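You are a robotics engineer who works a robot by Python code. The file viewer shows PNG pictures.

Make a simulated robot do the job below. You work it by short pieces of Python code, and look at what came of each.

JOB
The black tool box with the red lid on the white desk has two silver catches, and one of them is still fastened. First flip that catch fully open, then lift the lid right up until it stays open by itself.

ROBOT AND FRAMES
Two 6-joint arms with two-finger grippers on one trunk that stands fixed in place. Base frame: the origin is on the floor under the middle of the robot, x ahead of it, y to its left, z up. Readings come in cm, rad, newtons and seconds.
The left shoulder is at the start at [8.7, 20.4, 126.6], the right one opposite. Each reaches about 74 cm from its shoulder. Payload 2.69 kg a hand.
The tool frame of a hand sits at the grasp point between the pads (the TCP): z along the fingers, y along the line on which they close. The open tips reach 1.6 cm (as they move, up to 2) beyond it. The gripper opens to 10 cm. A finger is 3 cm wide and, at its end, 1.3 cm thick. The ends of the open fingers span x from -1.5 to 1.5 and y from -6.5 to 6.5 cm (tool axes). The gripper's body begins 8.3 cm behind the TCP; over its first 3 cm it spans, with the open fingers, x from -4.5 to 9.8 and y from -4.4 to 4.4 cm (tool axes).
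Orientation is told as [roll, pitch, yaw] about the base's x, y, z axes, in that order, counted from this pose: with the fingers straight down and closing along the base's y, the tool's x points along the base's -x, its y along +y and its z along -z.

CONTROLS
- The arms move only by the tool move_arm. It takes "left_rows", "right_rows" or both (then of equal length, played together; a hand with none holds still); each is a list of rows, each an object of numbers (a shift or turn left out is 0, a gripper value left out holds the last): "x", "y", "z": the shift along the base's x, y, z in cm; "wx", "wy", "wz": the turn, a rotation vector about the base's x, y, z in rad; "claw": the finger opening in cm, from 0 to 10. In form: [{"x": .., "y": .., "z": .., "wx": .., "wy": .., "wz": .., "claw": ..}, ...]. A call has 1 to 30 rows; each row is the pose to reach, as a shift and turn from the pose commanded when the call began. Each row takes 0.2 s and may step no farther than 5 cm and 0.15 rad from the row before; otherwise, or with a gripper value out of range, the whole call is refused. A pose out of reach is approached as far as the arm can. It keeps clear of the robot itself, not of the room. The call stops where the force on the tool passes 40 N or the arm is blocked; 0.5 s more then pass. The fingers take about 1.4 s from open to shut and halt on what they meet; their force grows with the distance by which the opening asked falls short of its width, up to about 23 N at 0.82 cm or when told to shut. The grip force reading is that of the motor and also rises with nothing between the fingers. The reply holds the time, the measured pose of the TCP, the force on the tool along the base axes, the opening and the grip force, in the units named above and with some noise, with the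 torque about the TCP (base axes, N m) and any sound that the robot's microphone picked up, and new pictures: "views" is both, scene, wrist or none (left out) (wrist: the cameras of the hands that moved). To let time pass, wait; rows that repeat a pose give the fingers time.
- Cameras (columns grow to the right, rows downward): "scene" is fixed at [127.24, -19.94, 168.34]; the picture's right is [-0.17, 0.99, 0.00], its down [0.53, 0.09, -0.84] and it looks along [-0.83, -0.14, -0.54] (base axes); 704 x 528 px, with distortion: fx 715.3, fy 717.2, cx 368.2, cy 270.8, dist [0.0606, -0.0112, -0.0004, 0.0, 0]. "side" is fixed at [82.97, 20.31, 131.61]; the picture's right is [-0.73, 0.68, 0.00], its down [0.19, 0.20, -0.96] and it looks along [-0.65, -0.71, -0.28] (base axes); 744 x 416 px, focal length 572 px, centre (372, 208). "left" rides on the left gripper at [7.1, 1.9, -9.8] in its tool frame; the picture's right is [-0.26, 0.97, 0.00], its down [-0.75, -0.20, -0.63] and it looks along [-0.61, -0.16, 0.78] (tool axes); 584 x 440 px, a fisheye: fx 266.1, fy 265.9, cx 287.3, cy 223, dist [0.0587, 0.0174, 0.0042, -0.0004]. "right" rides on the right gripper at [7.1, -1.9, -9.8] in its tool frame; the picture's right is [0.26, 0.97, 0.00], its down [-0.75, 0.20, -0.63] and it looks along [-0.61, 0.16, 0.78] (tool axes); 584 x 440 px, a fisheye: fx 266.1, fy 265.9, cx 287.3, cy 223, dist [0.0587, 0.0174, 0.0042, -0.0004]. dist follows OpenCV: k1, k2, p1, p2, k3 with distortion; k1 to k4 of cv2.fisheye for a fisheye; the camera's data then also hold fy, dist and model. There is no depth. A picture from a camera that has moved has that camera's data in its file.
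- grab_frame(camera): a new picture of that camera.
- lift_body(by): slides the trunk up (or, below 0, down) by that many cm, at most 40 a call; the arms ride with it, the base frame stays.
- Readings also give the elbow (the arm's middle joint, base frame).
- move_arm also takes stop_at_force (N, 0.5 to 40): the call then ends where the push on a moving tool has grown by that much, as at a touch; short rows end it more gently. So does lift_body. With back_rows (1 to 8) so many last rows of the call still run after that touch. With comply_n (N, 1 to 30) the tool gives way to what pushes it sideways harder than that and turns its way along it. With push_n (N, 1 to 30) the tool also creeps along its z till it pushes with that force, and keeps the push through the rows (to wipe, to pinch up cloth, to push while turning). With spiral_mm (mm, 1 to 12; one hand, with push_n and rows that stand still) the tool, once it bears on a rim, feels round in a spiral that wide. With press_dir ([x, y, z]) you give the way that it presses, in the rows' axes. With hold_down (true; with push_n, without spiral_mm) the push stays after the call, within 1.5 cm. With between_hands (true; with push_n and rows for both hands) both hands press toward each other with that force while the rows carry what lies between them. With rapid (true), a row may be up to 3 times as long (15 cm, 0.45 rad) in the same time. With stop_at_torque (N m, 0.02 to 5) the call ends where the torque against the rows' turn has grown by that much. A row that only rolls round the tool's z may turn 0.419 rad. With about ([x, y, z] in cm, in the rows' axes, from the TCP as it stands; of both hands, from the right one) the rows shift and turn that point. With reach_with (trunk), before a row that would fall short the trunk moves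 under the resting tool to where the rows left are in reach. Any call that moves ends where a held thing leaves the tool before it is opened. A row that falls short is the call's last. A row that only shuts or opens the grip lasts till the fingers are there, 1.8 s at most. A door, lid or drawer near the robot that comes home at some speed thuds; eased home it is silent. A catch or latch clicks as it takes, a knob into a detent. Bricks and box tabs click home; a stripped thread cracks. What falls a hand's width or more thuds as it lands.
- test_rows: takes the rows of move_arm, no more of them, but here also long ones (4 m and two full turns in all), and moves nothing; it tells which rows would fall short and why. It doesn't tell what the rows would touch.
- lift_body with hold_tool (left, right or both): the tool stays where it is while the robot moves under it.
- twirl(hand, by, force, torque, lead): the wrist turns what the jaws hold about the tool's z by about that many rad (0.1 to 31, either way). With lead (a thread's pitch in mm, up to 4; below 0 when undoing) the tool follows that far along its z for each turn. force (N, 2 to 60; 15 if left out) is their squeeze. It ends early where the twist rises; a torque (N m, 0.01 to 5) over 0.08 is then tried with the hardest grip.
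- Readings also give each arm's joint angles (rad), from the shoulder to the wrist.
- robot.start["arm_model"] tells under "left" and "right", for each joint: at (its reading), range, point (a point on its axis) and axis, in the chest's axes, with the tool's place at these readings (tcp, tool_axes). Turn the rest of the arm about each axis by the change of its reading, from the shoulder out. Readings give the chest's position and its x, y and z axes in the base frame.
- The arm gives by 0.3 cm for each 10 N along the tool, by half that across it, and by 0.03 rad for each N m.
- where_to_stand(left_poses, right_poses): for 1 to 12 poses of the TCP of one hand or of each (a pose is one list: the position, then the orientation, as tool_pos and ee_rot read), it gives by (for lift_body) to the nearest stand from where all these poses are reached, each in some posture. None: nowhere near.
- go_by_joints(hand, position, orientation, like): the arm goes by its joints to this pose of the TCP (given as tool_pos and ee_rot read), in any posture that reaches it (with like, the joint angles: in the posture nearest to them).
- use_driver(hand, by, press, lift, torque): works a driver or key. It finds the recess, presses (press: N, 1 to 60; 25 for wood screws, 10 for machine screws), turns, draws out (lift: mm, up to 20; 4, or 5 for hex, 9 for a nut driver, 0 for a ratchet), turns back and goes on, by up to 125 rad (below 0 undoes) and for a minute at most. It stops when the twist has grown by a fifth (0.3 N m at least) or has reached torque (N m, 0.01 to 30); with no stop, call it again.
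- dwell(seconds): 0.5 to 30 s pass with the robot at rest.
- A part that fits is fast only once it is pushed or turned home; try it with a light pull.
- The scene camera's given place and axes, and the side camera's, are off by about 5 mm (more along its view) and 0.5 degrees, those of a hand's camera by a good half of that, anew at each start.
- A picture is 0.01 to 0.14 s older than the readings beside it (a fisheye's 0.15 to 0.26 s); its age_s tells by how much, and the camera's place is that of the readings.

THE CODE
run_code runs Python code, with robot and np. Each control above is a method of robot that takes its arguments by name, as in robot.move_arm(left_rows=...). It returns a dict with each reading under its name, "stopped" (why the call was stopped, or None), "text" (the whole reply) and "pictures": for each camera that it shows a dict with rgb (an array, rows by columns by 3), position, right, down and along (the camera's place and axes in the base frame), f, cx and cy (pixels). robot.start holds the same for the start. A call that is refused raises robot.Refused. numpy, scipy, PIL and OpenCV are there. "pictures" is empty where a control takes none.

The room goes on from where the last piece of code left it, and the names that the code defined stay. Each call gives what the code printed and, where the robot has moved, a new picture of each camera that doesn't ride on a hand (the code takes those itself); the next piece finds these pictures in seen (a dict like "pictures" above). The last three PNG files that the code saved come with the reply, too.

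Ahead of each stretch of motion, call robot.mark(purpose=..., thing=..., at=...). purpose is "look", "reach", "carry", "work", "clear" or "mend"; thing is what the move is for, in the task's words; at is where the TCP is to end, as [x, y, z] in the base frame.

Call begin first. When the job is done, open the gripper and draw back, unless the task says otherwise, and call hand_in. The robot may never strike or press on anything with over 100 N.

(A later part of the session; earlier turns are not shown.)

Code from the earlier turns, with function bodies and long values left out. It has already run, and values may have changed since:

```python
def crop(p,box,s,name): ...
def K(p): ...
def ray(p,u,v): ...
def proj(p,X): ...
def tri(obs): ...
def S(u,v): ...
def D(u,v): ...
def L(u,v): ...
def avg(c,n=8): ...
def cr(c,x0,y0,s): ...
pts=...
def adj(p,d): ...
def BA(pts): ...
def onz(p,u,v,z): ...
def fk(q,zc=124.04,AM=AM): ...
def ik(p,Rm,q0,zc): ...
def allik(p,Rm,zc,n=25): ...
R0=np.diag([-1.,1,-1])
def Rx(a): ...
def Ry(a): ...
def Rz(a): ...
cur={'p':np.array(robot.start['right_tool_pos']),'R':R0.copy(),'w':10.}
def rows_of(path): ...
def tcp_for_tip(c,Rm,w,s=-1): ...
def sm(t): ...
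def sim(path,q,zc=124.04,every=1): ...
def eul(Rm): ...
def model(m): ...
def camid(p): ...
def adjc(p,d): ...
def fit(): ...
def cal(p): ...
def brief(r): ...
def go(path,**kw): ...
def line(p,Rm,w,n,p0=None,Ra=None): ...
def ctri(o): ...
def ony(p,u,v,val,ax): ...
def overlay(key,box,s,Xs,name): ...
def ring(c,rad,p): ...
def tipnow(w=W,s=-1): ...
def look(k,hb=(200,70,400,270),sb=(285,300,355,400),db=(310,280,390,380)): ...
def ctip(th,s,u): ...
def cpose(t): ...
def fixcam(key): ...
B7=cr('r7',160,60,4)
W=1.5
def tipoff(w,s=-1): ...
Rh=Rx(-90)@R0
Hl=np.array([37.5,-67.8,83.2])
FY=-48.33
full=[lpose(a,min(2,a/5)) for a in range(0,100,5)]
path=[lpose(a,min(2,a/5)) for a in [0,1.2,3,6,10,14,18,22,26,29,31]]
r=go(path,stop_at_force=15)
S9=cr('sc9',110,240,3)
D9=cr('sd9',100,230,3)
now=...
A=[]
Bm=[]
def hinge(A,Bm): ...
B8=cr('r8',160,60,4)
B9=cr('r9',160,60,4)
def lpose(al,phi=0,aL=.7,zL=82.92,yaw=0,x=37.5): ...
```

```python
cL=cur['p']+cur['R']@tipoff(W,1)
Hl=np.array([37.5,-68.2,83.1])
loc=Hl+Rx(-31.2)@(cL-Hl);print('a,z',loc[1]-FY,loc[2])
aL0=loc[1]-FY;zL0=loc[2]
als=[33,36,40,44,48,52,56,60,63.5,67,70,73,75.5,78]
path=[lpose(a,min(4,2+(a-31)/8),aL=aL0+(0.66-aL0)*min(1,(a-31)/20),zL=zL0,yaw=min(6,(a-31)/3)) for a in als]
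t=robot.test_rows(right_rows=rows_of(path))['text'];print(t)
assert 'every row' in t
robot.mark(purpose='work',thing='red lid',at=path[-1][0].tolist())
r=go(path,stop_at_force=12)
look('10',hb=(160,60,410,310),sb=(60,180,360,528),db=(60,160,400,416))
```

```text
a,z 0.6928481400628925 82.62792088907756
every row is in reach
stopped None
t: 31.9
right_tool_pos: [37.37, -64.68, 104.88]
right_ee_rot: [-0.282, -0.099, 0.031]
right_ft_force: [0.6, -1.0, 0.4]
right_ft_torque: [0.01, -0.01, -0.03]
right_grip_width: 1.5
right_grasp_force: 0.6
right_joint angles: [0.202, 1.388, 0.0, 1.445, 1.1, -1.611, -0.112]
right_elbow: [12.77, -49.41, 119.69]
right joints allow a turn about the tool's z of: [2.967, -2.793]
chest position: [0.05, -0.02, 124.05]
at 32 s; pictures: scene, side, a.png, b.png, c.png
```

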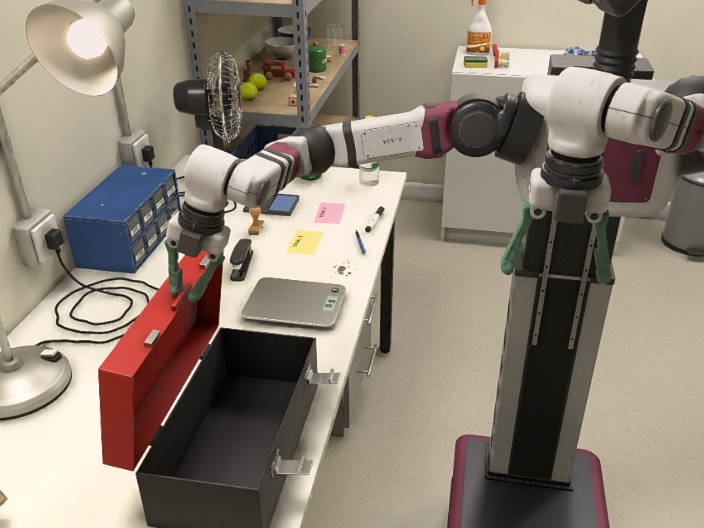

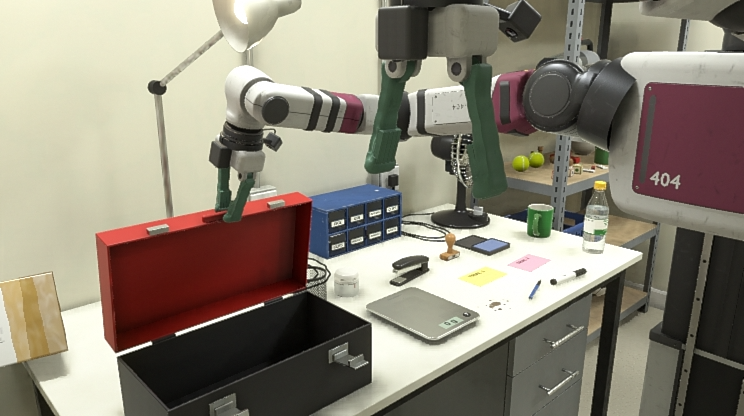

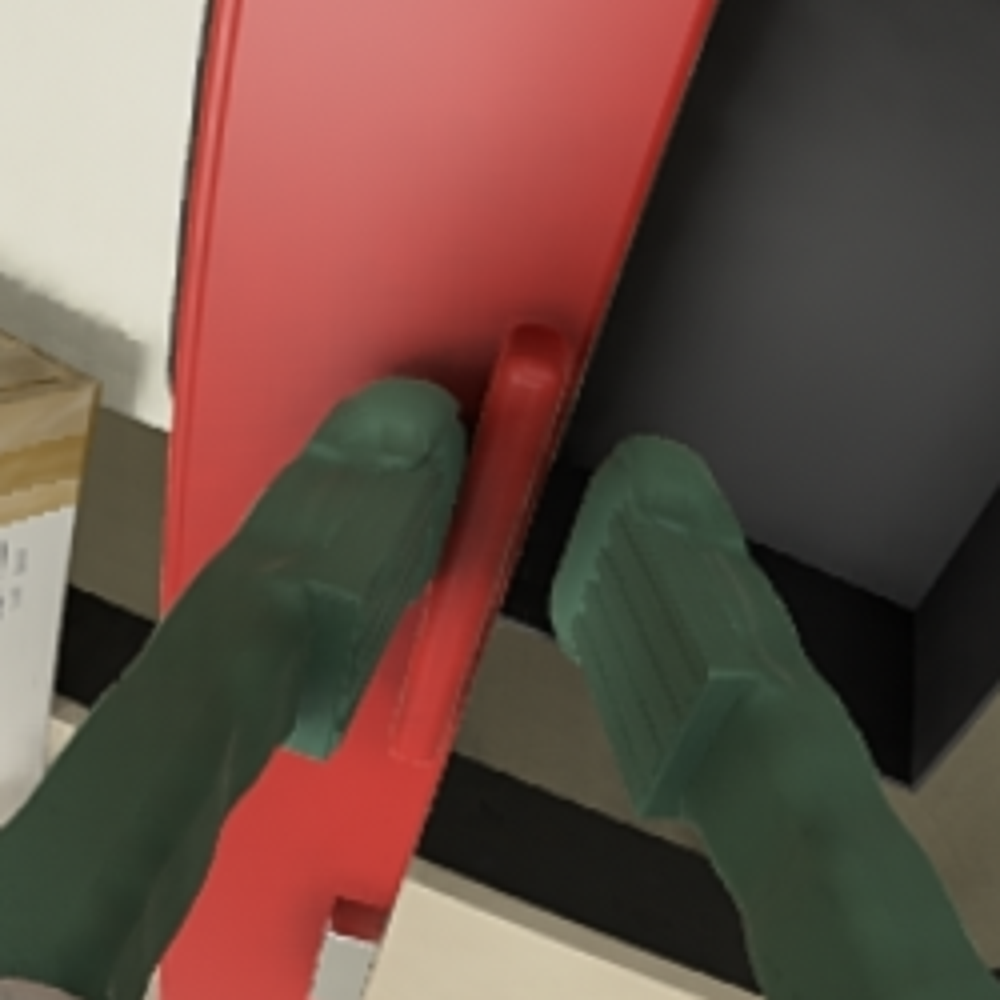

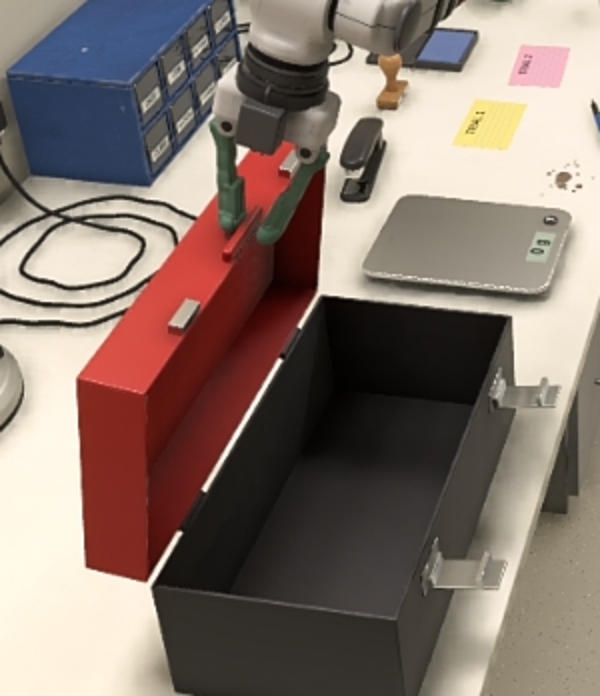

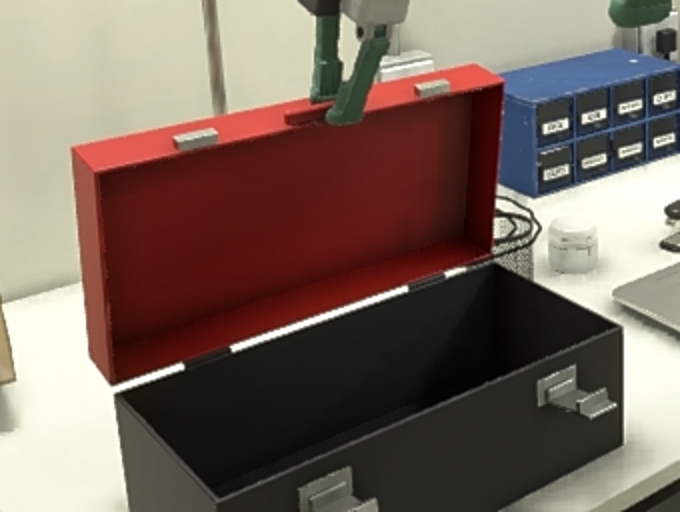

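```python
fixcam('r10')
def lidangle(o):
    X,e=ctri(o);v=X[1:]-Hl[1:];v0=np.array([-48.32,88.0])-Hl[1:]
    return np.degrees(np.arctan2(v[1],v[0])-np.arctan2(v0[1],v0[0])),np.linalg.norm(v)-np.linalg.norm(v0),X,e
Sx=cr('sc10',60,180,2);Dx=cr('sd10',60,160,2);Bx=cr('r10',160,60,4)
la=lidangle([Sx(78,377),Dx(72,148)]);print(la);al0=la[0]
U=cur['p']+cur['R']@tipoff(W,-1);Ul=Rx(-al0)@(U-Hl)+Hl;print('U a,z',Ul[1]-FY,Ul[2])
X=ony(*Bx(516,372),34.95,0);Xl=Rx(-al0)@(X-Hl)+Hl;print('tab corner a,z',Xl[1]-FY,Xl[2])
phi0=al0-74
def upose(al,w,da=0):
    phi=np.interp(al,[al0,90,95,100,105,110,116],[phi0,20,29,38,47,56,68])
    Rm=Rx(-90+al-phi)@Ry(-6)@R0
    c=Hl+Rx(al)@(Ul+[0,da,0]-Hl)
    return (tcp_for_tip(c,Rm,w,-1),Rm,float(w))
als=np.linspace(al0,104,13)[1:]
ws=[1.5,1.85,2.2,2.55,2.9,3.25,3.6,3.95,3.95,3.95,3.95,3.95]
path=[upose(a,w,-.05) for a,w in zip(als,ws)]
t=robot.test_rows(right_rows=rows_of(path+[upose(a,3.95) for a in [106,108,110,112,114]]))['text'];print(t)
_=sim(path+[upose(a,3.95) for a in [106,108,110,112,114]],r['right_joint angles'])
```

```text
cam read [ 29.33 -63.99 114.23] cmd [ 29.32 -64.   114.  ]
(np.float64(80.56549802747344), np.float64(-0.19488132824601578), array([ 57.03, -69.76, 103.32]), [0.04, 0.04])
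U a,z 0.9841765815566248 84.88845571117363
tab corner a,z 1.370191146298552 83.83306745691003
every row is in reach
[ 37.36 -65.36 104.73] [ 0.22  1.37  0.    1.41  1.07 -1.61 -0.14] 0.0 [ 13.11 -49.1  119.24]
[ 37.36 -65.89 104.67] [ 0.23  1.36  0.    1.39  1.04 -1.6  -0.16] 0.0 [ 13.3  -49.03 119.02]
[ 37.36 -66.43 104.58] [ 0.24  1.35  0.    1.37  1.01 -1.59 -0.18] 0.0 [ 13.49 -48.94 118.78]
[ 37.36 -66.97 104.46] [ 0.24  1.34  0.    1.35  0.99 -1.59 -0.2 ] 0.0 [ 13.69 -48.85 118.53]
[ 37.36 -67.5  104.31] [ 0.25  1.33  0.    1.33  0.96 -1.58 -0.21] 0.0 [ 13.87 -48.75 118.26]
[ 37.36 -68.04 104.1 ] [ 0.25  1.31  0.    1.32  0.92 -1.56 -0.22] 0.0 [ 13.94 -48.66 117.9 ]
[ 37.36 -68.57 103.85] [ 0.25  1.3   0.    1.31  0.88 -1.55 -0.23] 0.0 [ 14.01 -48.55 117.51]
[ 37.36 -69.11 103.57] [ 0.25  1.28  0.    1.3   0.84 -1.53 -0.24] 0.0 [ 14.09 -48.43 117.1 ]
[ 37.36 -69.81 103.34] [ 0.26  1.27  0.    1.27  0.79 -1.51 -0.26] 0.0 [ 14.3  -48.28 116.7 ]
[ 37.36 -70.51 103.08] [ 0.26  1.25  0.    1.25  0.75 -1.49 -0.27] 0.0 [ 14.52 -48.11 116.31]
[ 37.36 -71.2  102.8 ] [ 0.27  1.23  0.    1.22  0.71 -1.46 -0.29] 0.0 [ 14.76 -47.93 115.9 ]
[ 37.36 -71.88 102.5 ] [ 0.28  1.22  0.    1.19  0.67 -1.43 -0.3 ] 0.0 [ 15.   -47.74 115.5 ]
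[ 37.36 -72.59 102.21] [ 0.29  1.2   0.    1.16  0.62 -1.4  -0.32] 0.0 [ 15.28 -47.53 115.12]
[ 37.36 -73.28 101.85] [ 0.3   1.18  0.    1.12  0.58 -1.37 -0.33] 0.0 [ 15.58 -47.3  114.72]
[ 37.36 -73.97 101.47] [ 0.31  1.16  0.    1.08  0.54 -1.33 -0.34] 0.0 [ 15.89 -47.06 114.32]
[ 37.36 -74.65 101.05] [ 0.31  1.14  0.    1.05  0.48 -1.29 -0.35] 0.0 [ 16.17 -46.78 113.84]
[ 37.36 -75.32 100.6 ] [ 0.32  1.12  0.    1.01  0.43 -1.25 -0.35] 0.0 [ 16.48 -46.49 113.38]
at 32 s; pictures: scene, side
```

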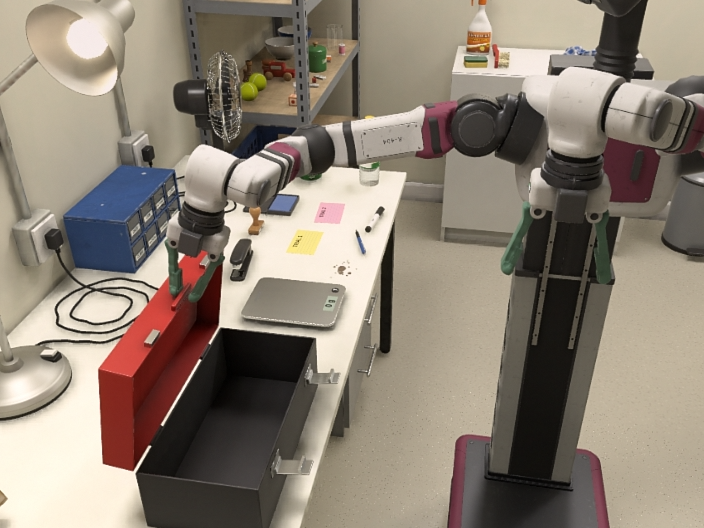

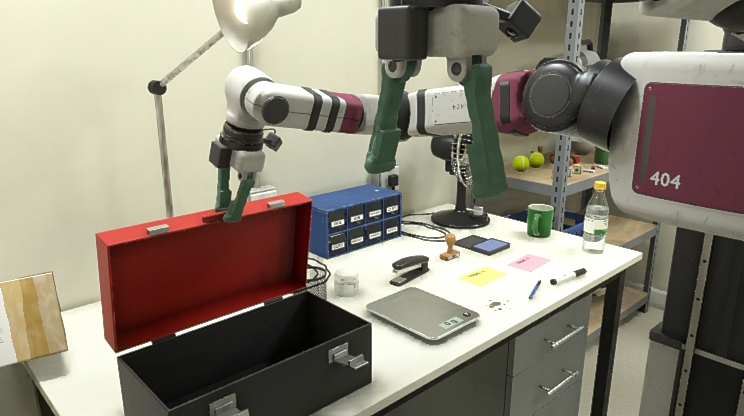

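```python
path=[upose(a,w,-.1) for a,w in zip(als,ws)]
robot.mark(purpose='work',thing='red lid',at=path[-1][0].tolist())
r=go(path,stop_at_force=6);W=3.95
look('11',hb=(130,60,430,360),sb=(30,180,360,513),db=(60,160,393,416))
```

```text
stopped None
t: 35.5
right_tool_pos: [37.22, -71.82, 102.66]
right_ee_rot: [-0.552, -0.091, 0.056]
right_ft_force: [-0.2, -2.7, 3.9]
right_ft_torque: [-0.04, -0.07, -0.03]
right_grip_width: 4.03
right_grasp_force: 1.6
right_joint angles: [0.257, 1.227, 0.0, 1.218, 0.674, -1.436, -0.284]
right_elbow: [14.26, -47.93, 115.59]
right joints allow a turn about the tool's z of: [3.142, -2.618]
chest position: [-0.07, 0.07, 124.03]
at 35 s; pictures: scene, side, a.png, b.png, c.png
```

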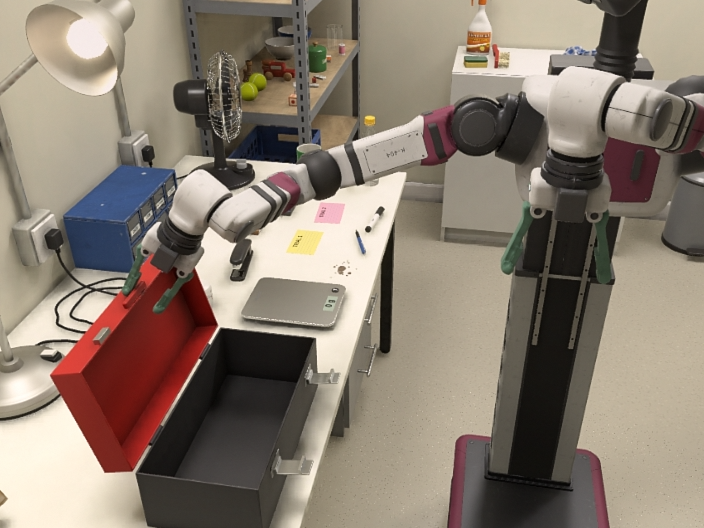

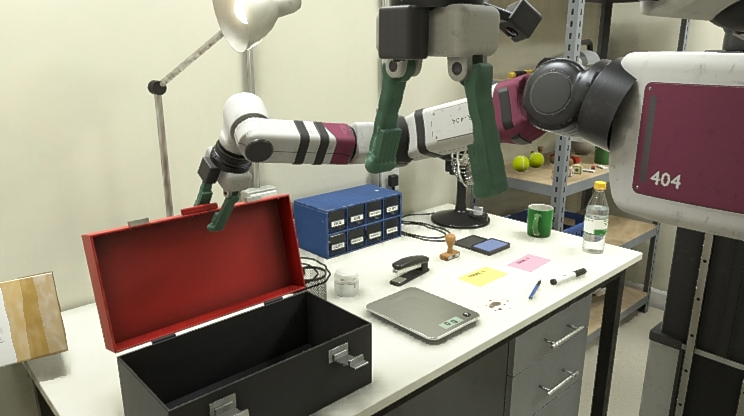

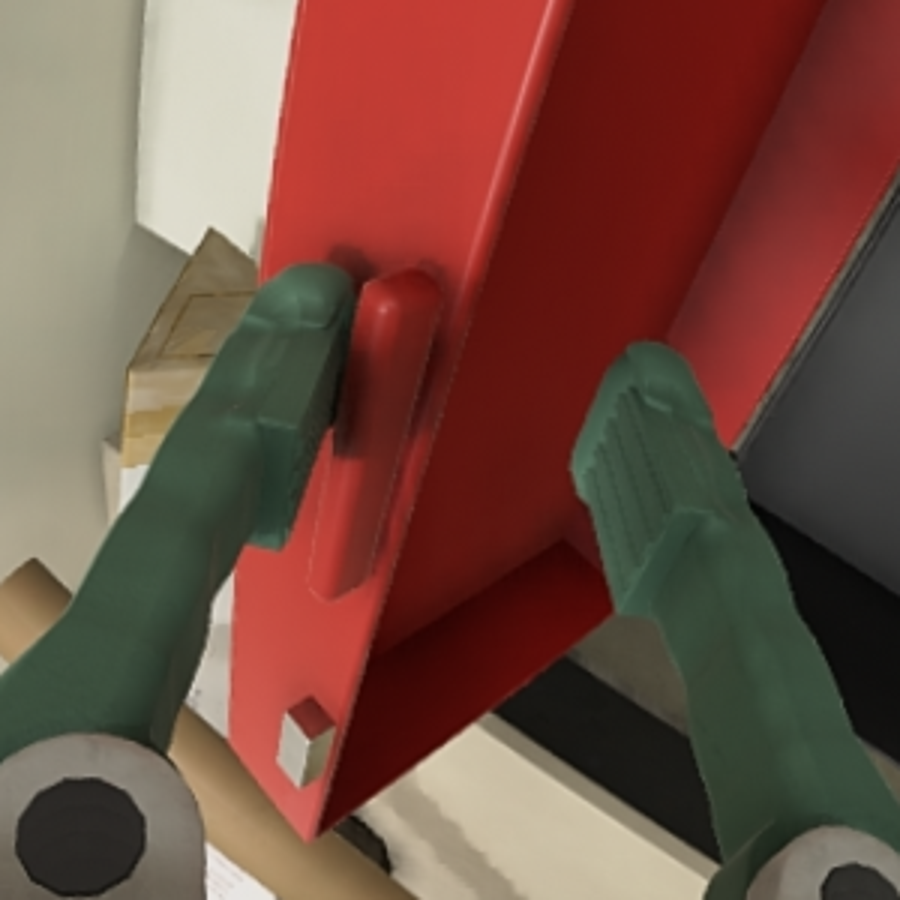

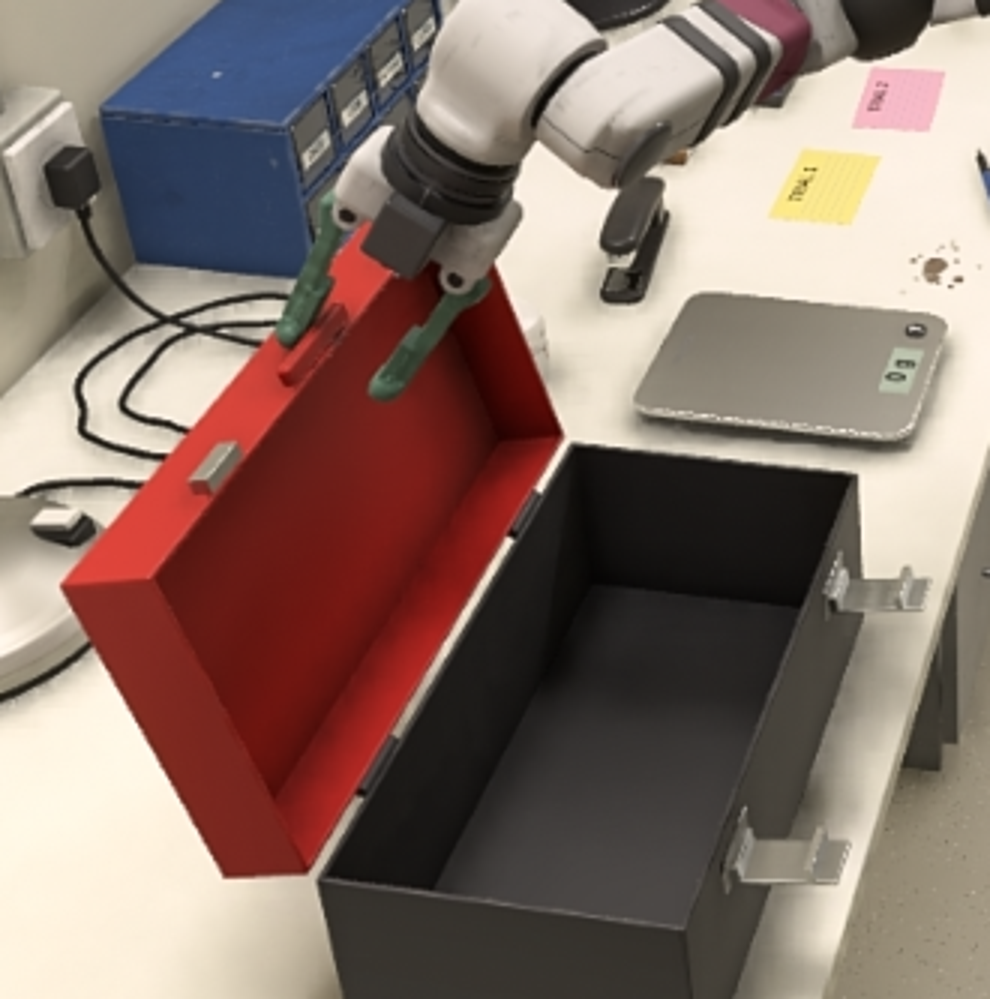

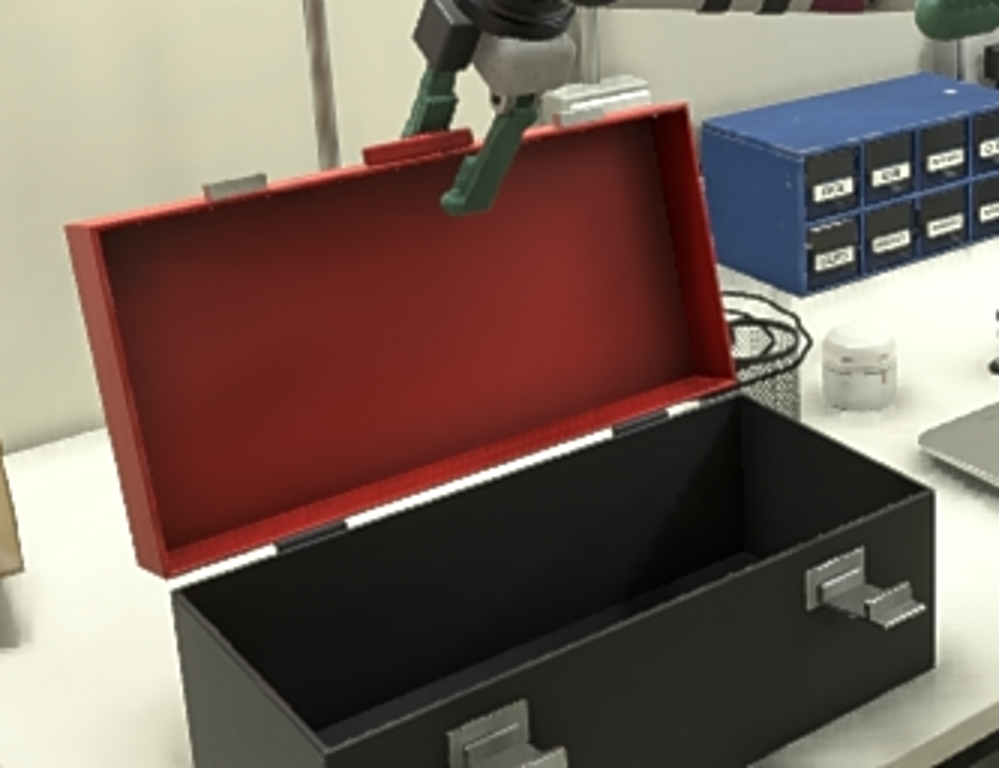

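```python
Sx=cr('sc11',30,180,3);Dx=cr('sd11',60,160,3)
print(lidangle([Sx(61,584),Dx(65,227)]))
path=[upose(a,3.95,d)[:2]+(None,) for a,d in [(105,.0),(106.5,.08),(108,.1),(109.5,.1),(111,.1),(112.5,.1)]]
robot.mark(purpose='work',thing='red lid',at=path[-1][0].tolist())
r=go(path,stop_at_force=6)
look('12',hb=(130,60,430,360),sb=(20,180,353,513),db=(60,160,393,416))
```

```text
(np.float64(103.3749207911743), np.float64(-0.1656692604567489), array([ 57.05, -77.49, 101.16]), [0.06, 0.06])
stopped stopped in row 6 (right hand): the force on the tool changed by as much as was asked; the commanded pose now lies on the row's line, as far along as the tool got
t: 37.6
right_tool_pos: [37.28, -74.44, 101.46]
right_ee_rot: [-0.669, -0.078, 0.064]
right_ft_force: [0.1, 0.5, 2.3]
right_ft_torque: [-0.06, 0.04, -0.02]
right_grip_width: 3.99
right_grasp_force: 0.8
right_joint angles: [0.302, 1.15, 0.0, 1.079, 0.489, -1.312, -0.339]
right_elbow: [15.85, -47.0, 113.96]
right joints allow a turn about the tool's z of: [3.316, -2.618]
chest position: [0.09, 0.09, 123.94]
stopped in row 6 (right hand): the force on the tool changed by as much as was asked; the commanded pose now lies on the row's line, as far along as the tool got
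at 38 s; pictures: scene, side, a.png, b.png, c.png
```

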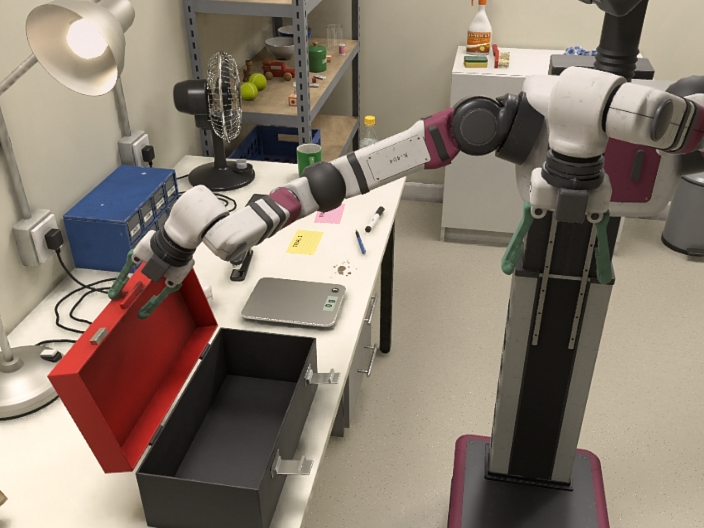

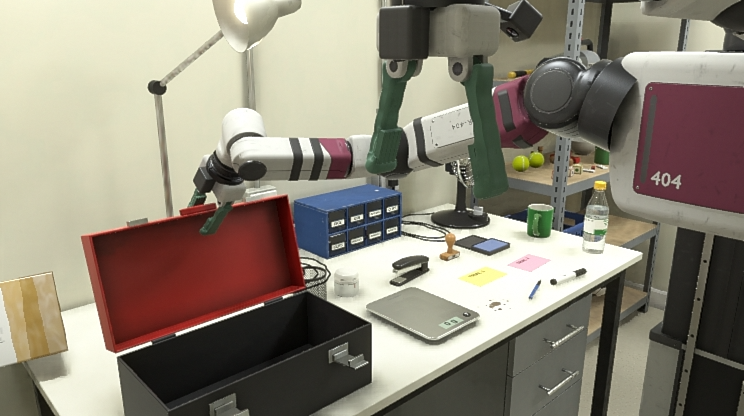

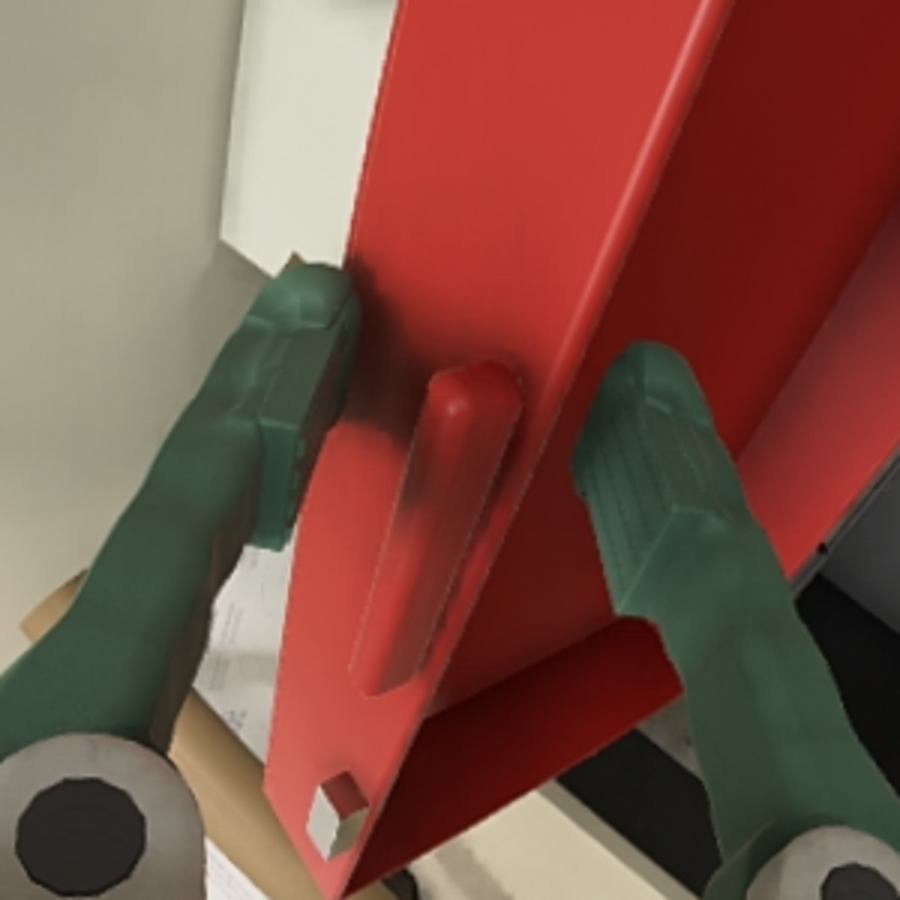

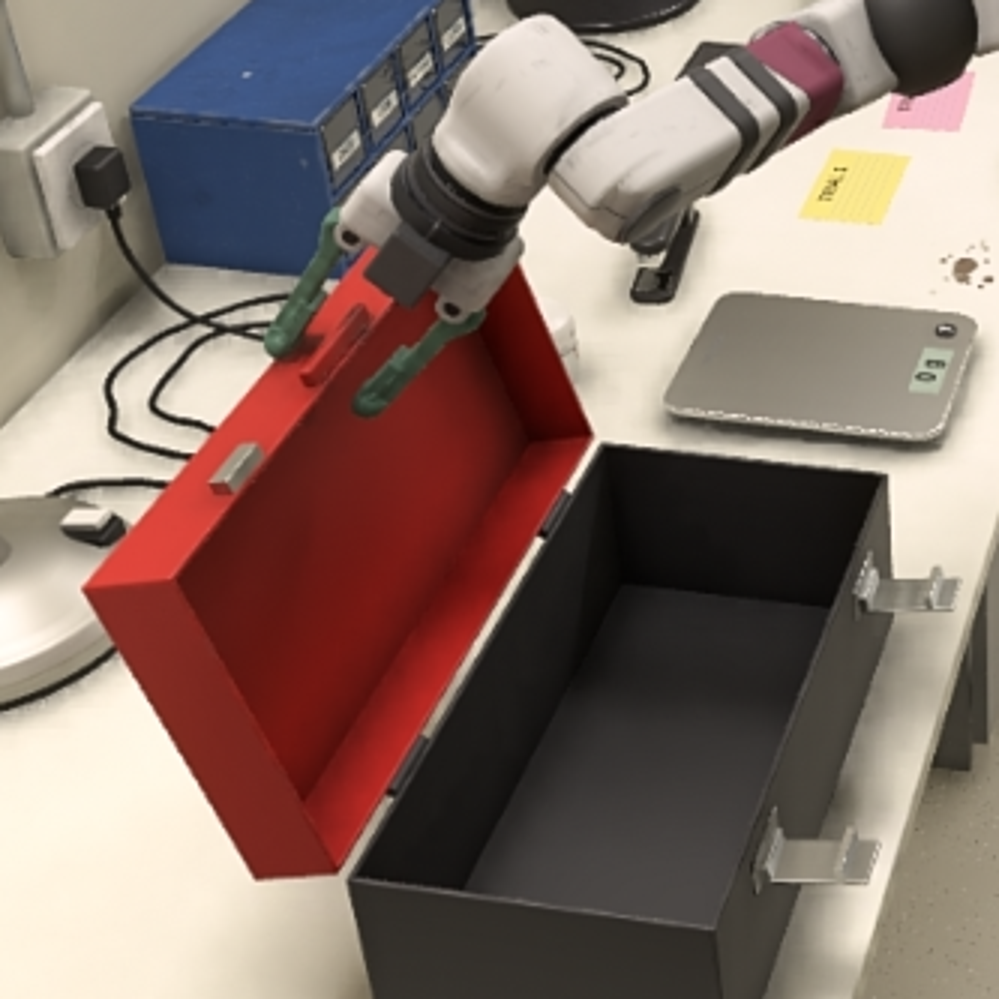

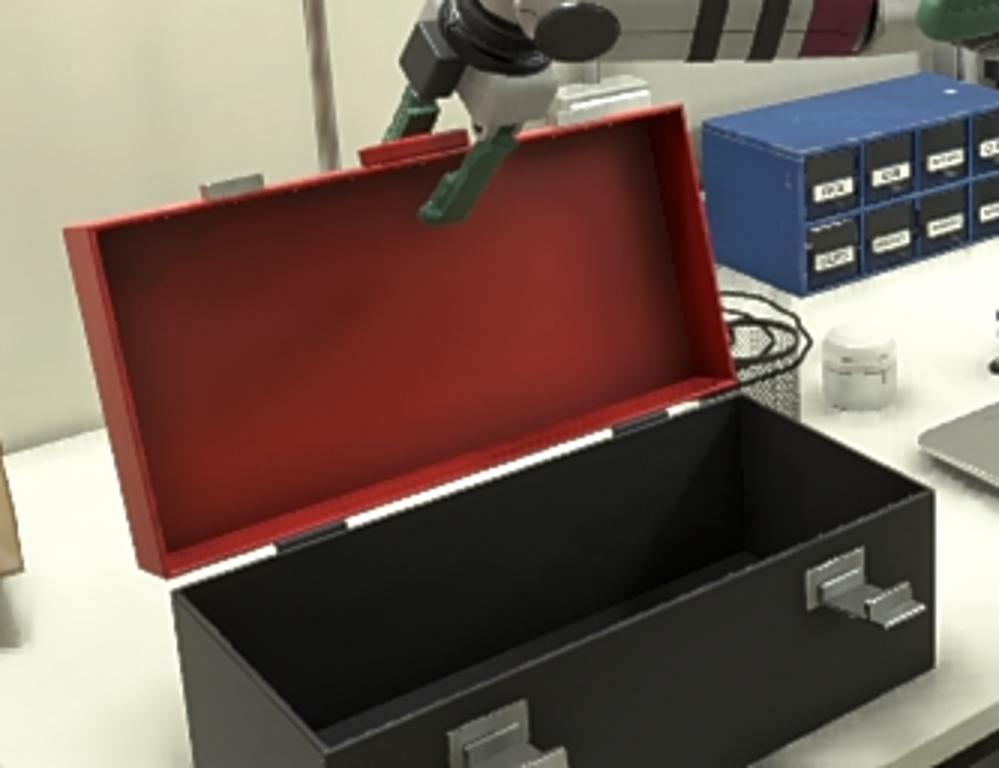

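```python
p0=cur['p'].copy();Ra=cur['R'].copy();pe=np.array([36.0,-61.5,115.5]);N=10
path=[]
for t in np.arange(1,N+1)/N:
    s=sm(t)*.8+.2*t
    path.append((p0+(pe-p0)*[s,s**1.15,s**.9],Ra,10.0))
t=robot.test_rows(right_rows=rows_of(path))['text'];print(t);_=sim(path,r['right_joint angles'],every=3)
assert 'every row' in t
robot.mark(purpose='clear',thing='red lid',at=pe.tolist())
r=go(path)
look('13',hb=(0,0,584,440),sb=(20,180,353,513),db=(60,160,393,416))
```

```text
right hand would fall short: row 9, 10 (row 9: the arm can't take that pose from this posture; short by 1.4 cm and 0.0 rad; another posture of the arm reaches the last pose; with reach_with the robot looks for a place from which the rows are in reach)
[ 37.23 -74.1  102.28] [ 0.29  1.17  0.    1.12  0.51 -1.34 -0.32] 0.0 [ 15.42 -47.22 114.37]
[ 36.82 -70.42 107.08] [ 0.15  1.33  0.    1.45  0.66 -1.52 -0.13] 0.0 [ 12.29 -48.93 117.69]
[ 36.3  -64.9  112.52] [-0.01  1.62  0.    1.78  0.94 -1.58  0.17] 0.0 [  9.66 -49.94 125.41]
[ 36.05 -62.13 114.96] [-0.11  1.83  0.    1.88  1.12 -1.5   0.33] 0.26 [  9.42 -49.06 131.25]
[ 36.  -61.5 115.5] [-0.09  1.83  0.    1.9   1.13 -1.54  0.33] 0.36 [  9.51 -49.04 131.31]
Traceback (most recent call last):
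  File "code28", line 8, in <module>
    assert 'every row' in t
           ^^^^^^^^^^^^^^^^
AssertionError
at 38 s; pictures: scene, side
```

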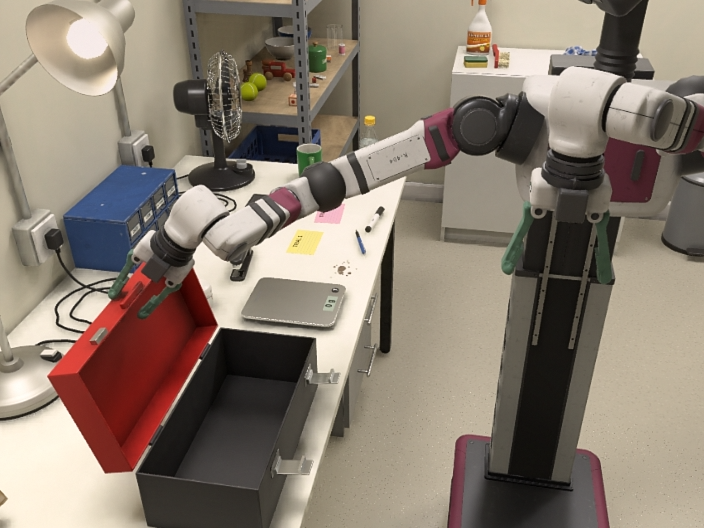

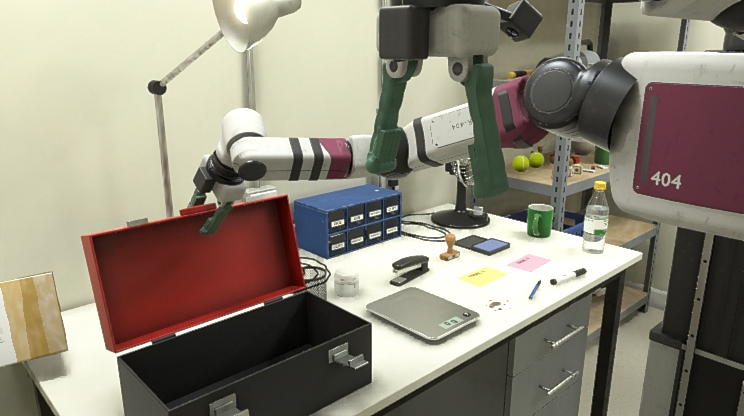

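```python
for pe,tl in [((38.5,-60.5,113.5),-10),((39,-62,113),-5),((38,-63.5,112.5),0)]:
    pe=np.array(pe,float);path=[]
    for t in np.arange(1,N+1)/N:
        s=sm(t)*.8+.2*t
        path.append((p0+(pe-p0)*[s,s**1.25,s**.85],Rx(tl*s)@Ra,10.0))
    t=robot.test_rows(right_rows=rows_of(path))['text'];print(pe,t)
    if 'every row' in t: break
assert 'every row' in t
_=sim(path,r['right_joint angles'],every=3)
robot.mark(purpose='clear',thing='red lid',at=pe.tolist())
r=go(path)
look('13',hb=(0,0,584,440),sb=(20,180,353,513),db=(60,160,393,416))
```

```text
[ 38.5 -60.5 113.5] every row is in reach
[ 37.33 -74.17 102.28] [ 0.29  1.16  0.    1.12  0.49 -1.34 -0.32] 0.0 [ 15.57 -47.14 114.27]
[ 37.72 -70.53 106.53] [ 0.2   1.24  0.    1.42  0.52 -1.52 -0.16] 0.0 [ 13.38 -48.19 115.71]
[ 38.22 -64.43 111.07] [ 0.19  1.28  0.    1.75  0.49 -1.79 -0.01] 0.0 [ 13.11 -48.5  116.56]
[ 38.5 -60.5 113.5] [ 0.27  1.21  0.    1.89  0.4  -2.   -0.02] 0.0 [ 14.94 -47.7  115.35]
stopped None
t: 40.0
right_tool_pos: [38.55, -60.69, 113.35]
right_ee_rot: [-0.827, -0.076, 0.08]
right_ft_force: [0.4, -0.2, 0.3]
right_ft_torque: [0.0, 0.02, -0.02]
right_grip_width: 9.9
right_grasp_force: 0.2
right_joint angles: [0.267, 1.232, 0.0, 1.887, 0.442, -1.983, 0.002]
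right_elbow: [14.94, -48.1, 115.82]
right joints allow a turn about the tool's z of: [2.967, -2.967]
chest position: [0.12, 0.04, 123.94]
at 40 s; pictures: scene, side, a.png, b.png, c.png
```

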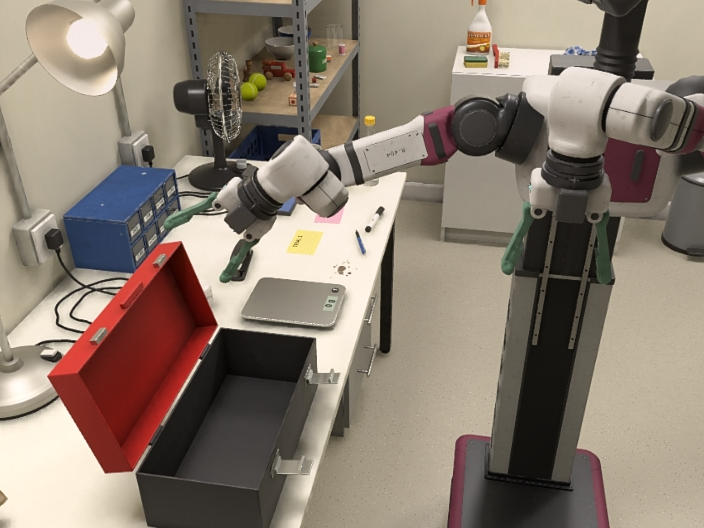

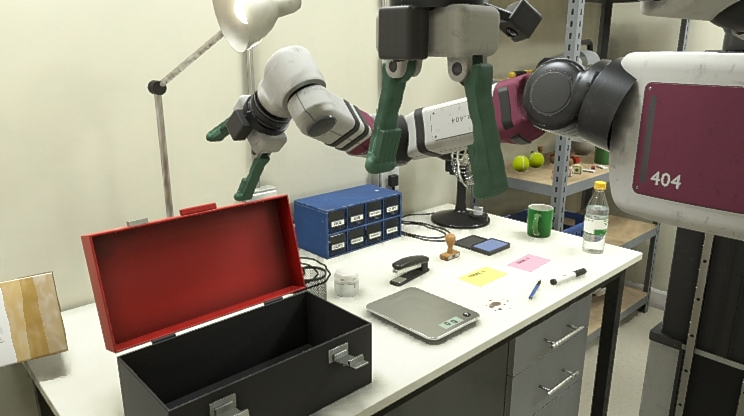

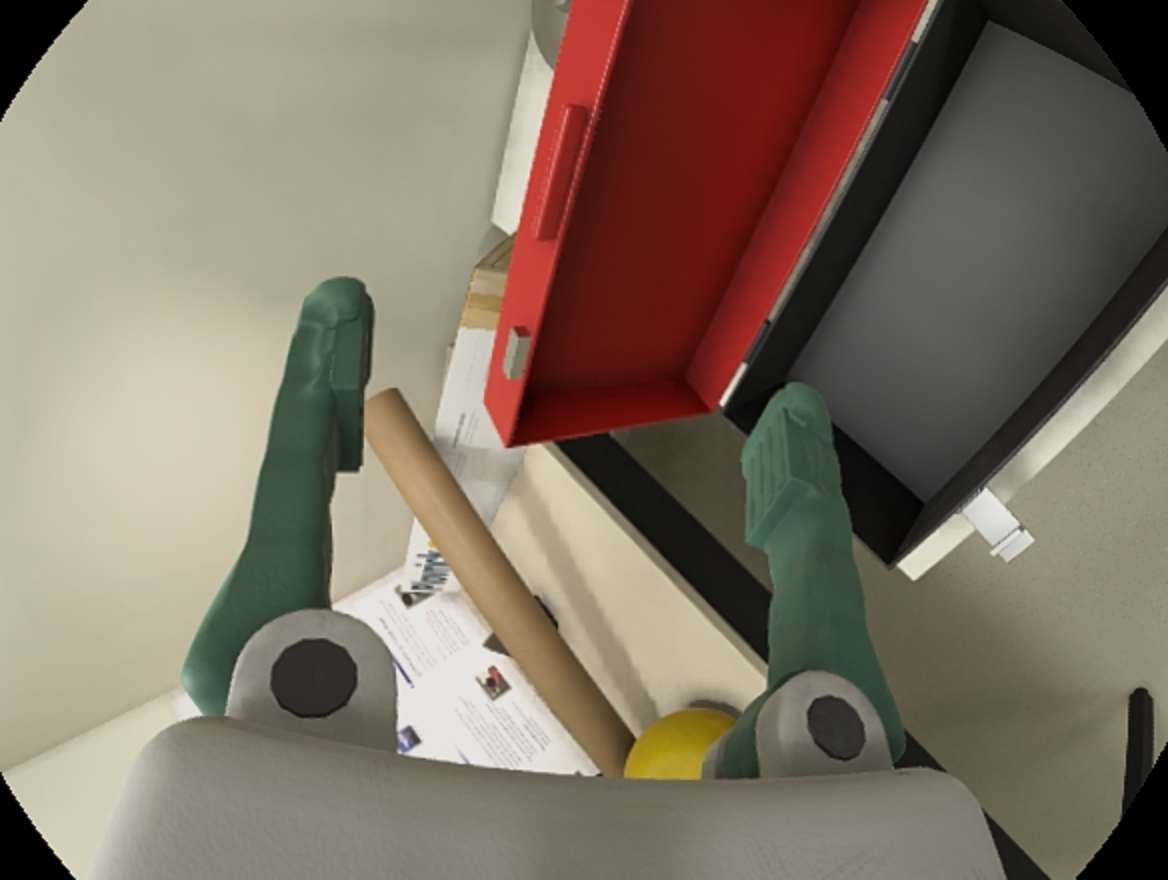

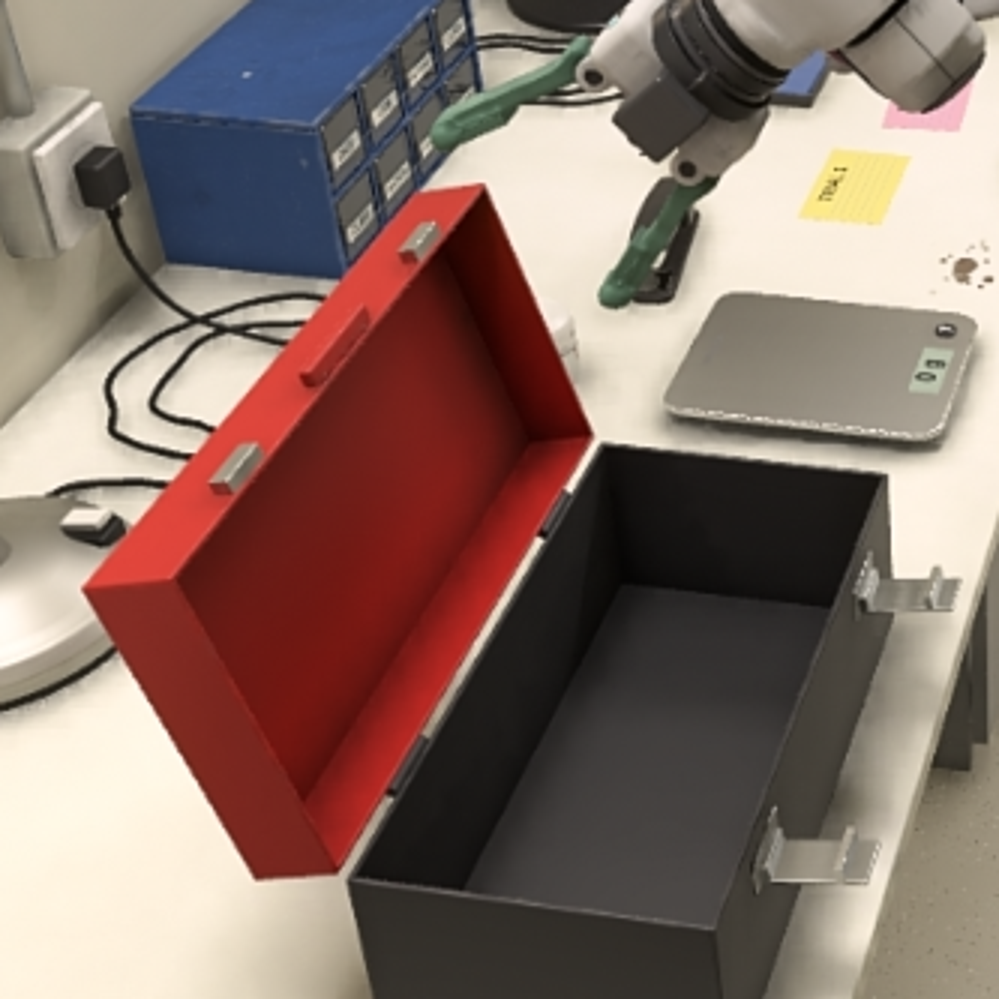

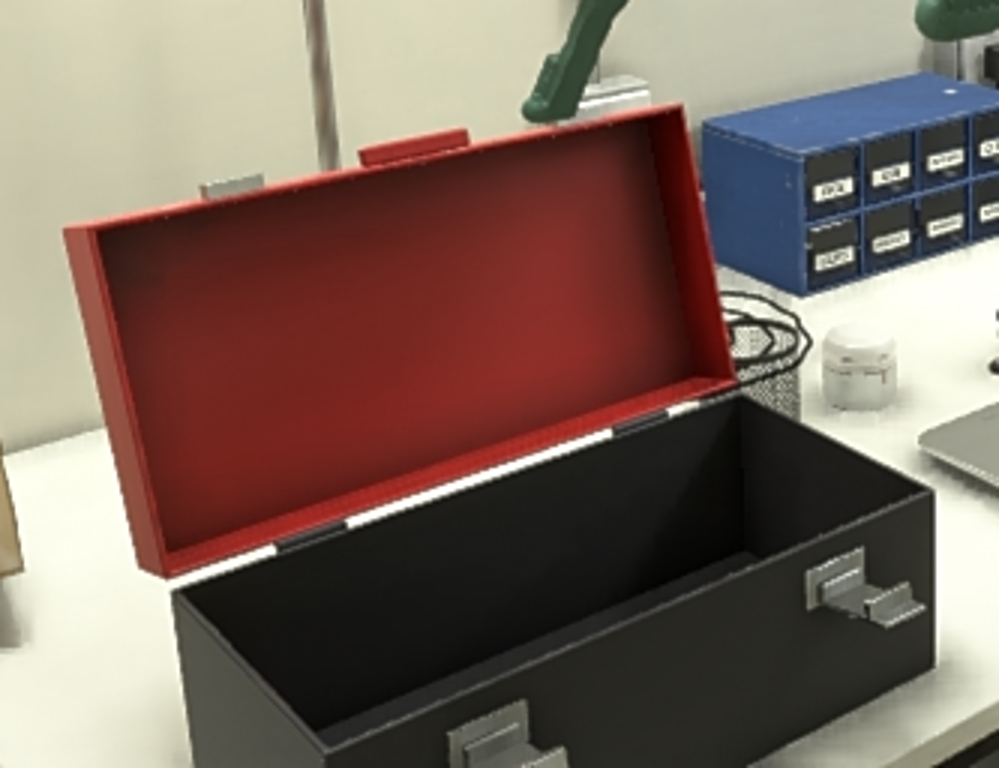

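Request:
hand_in()

```text
Handed in.
```

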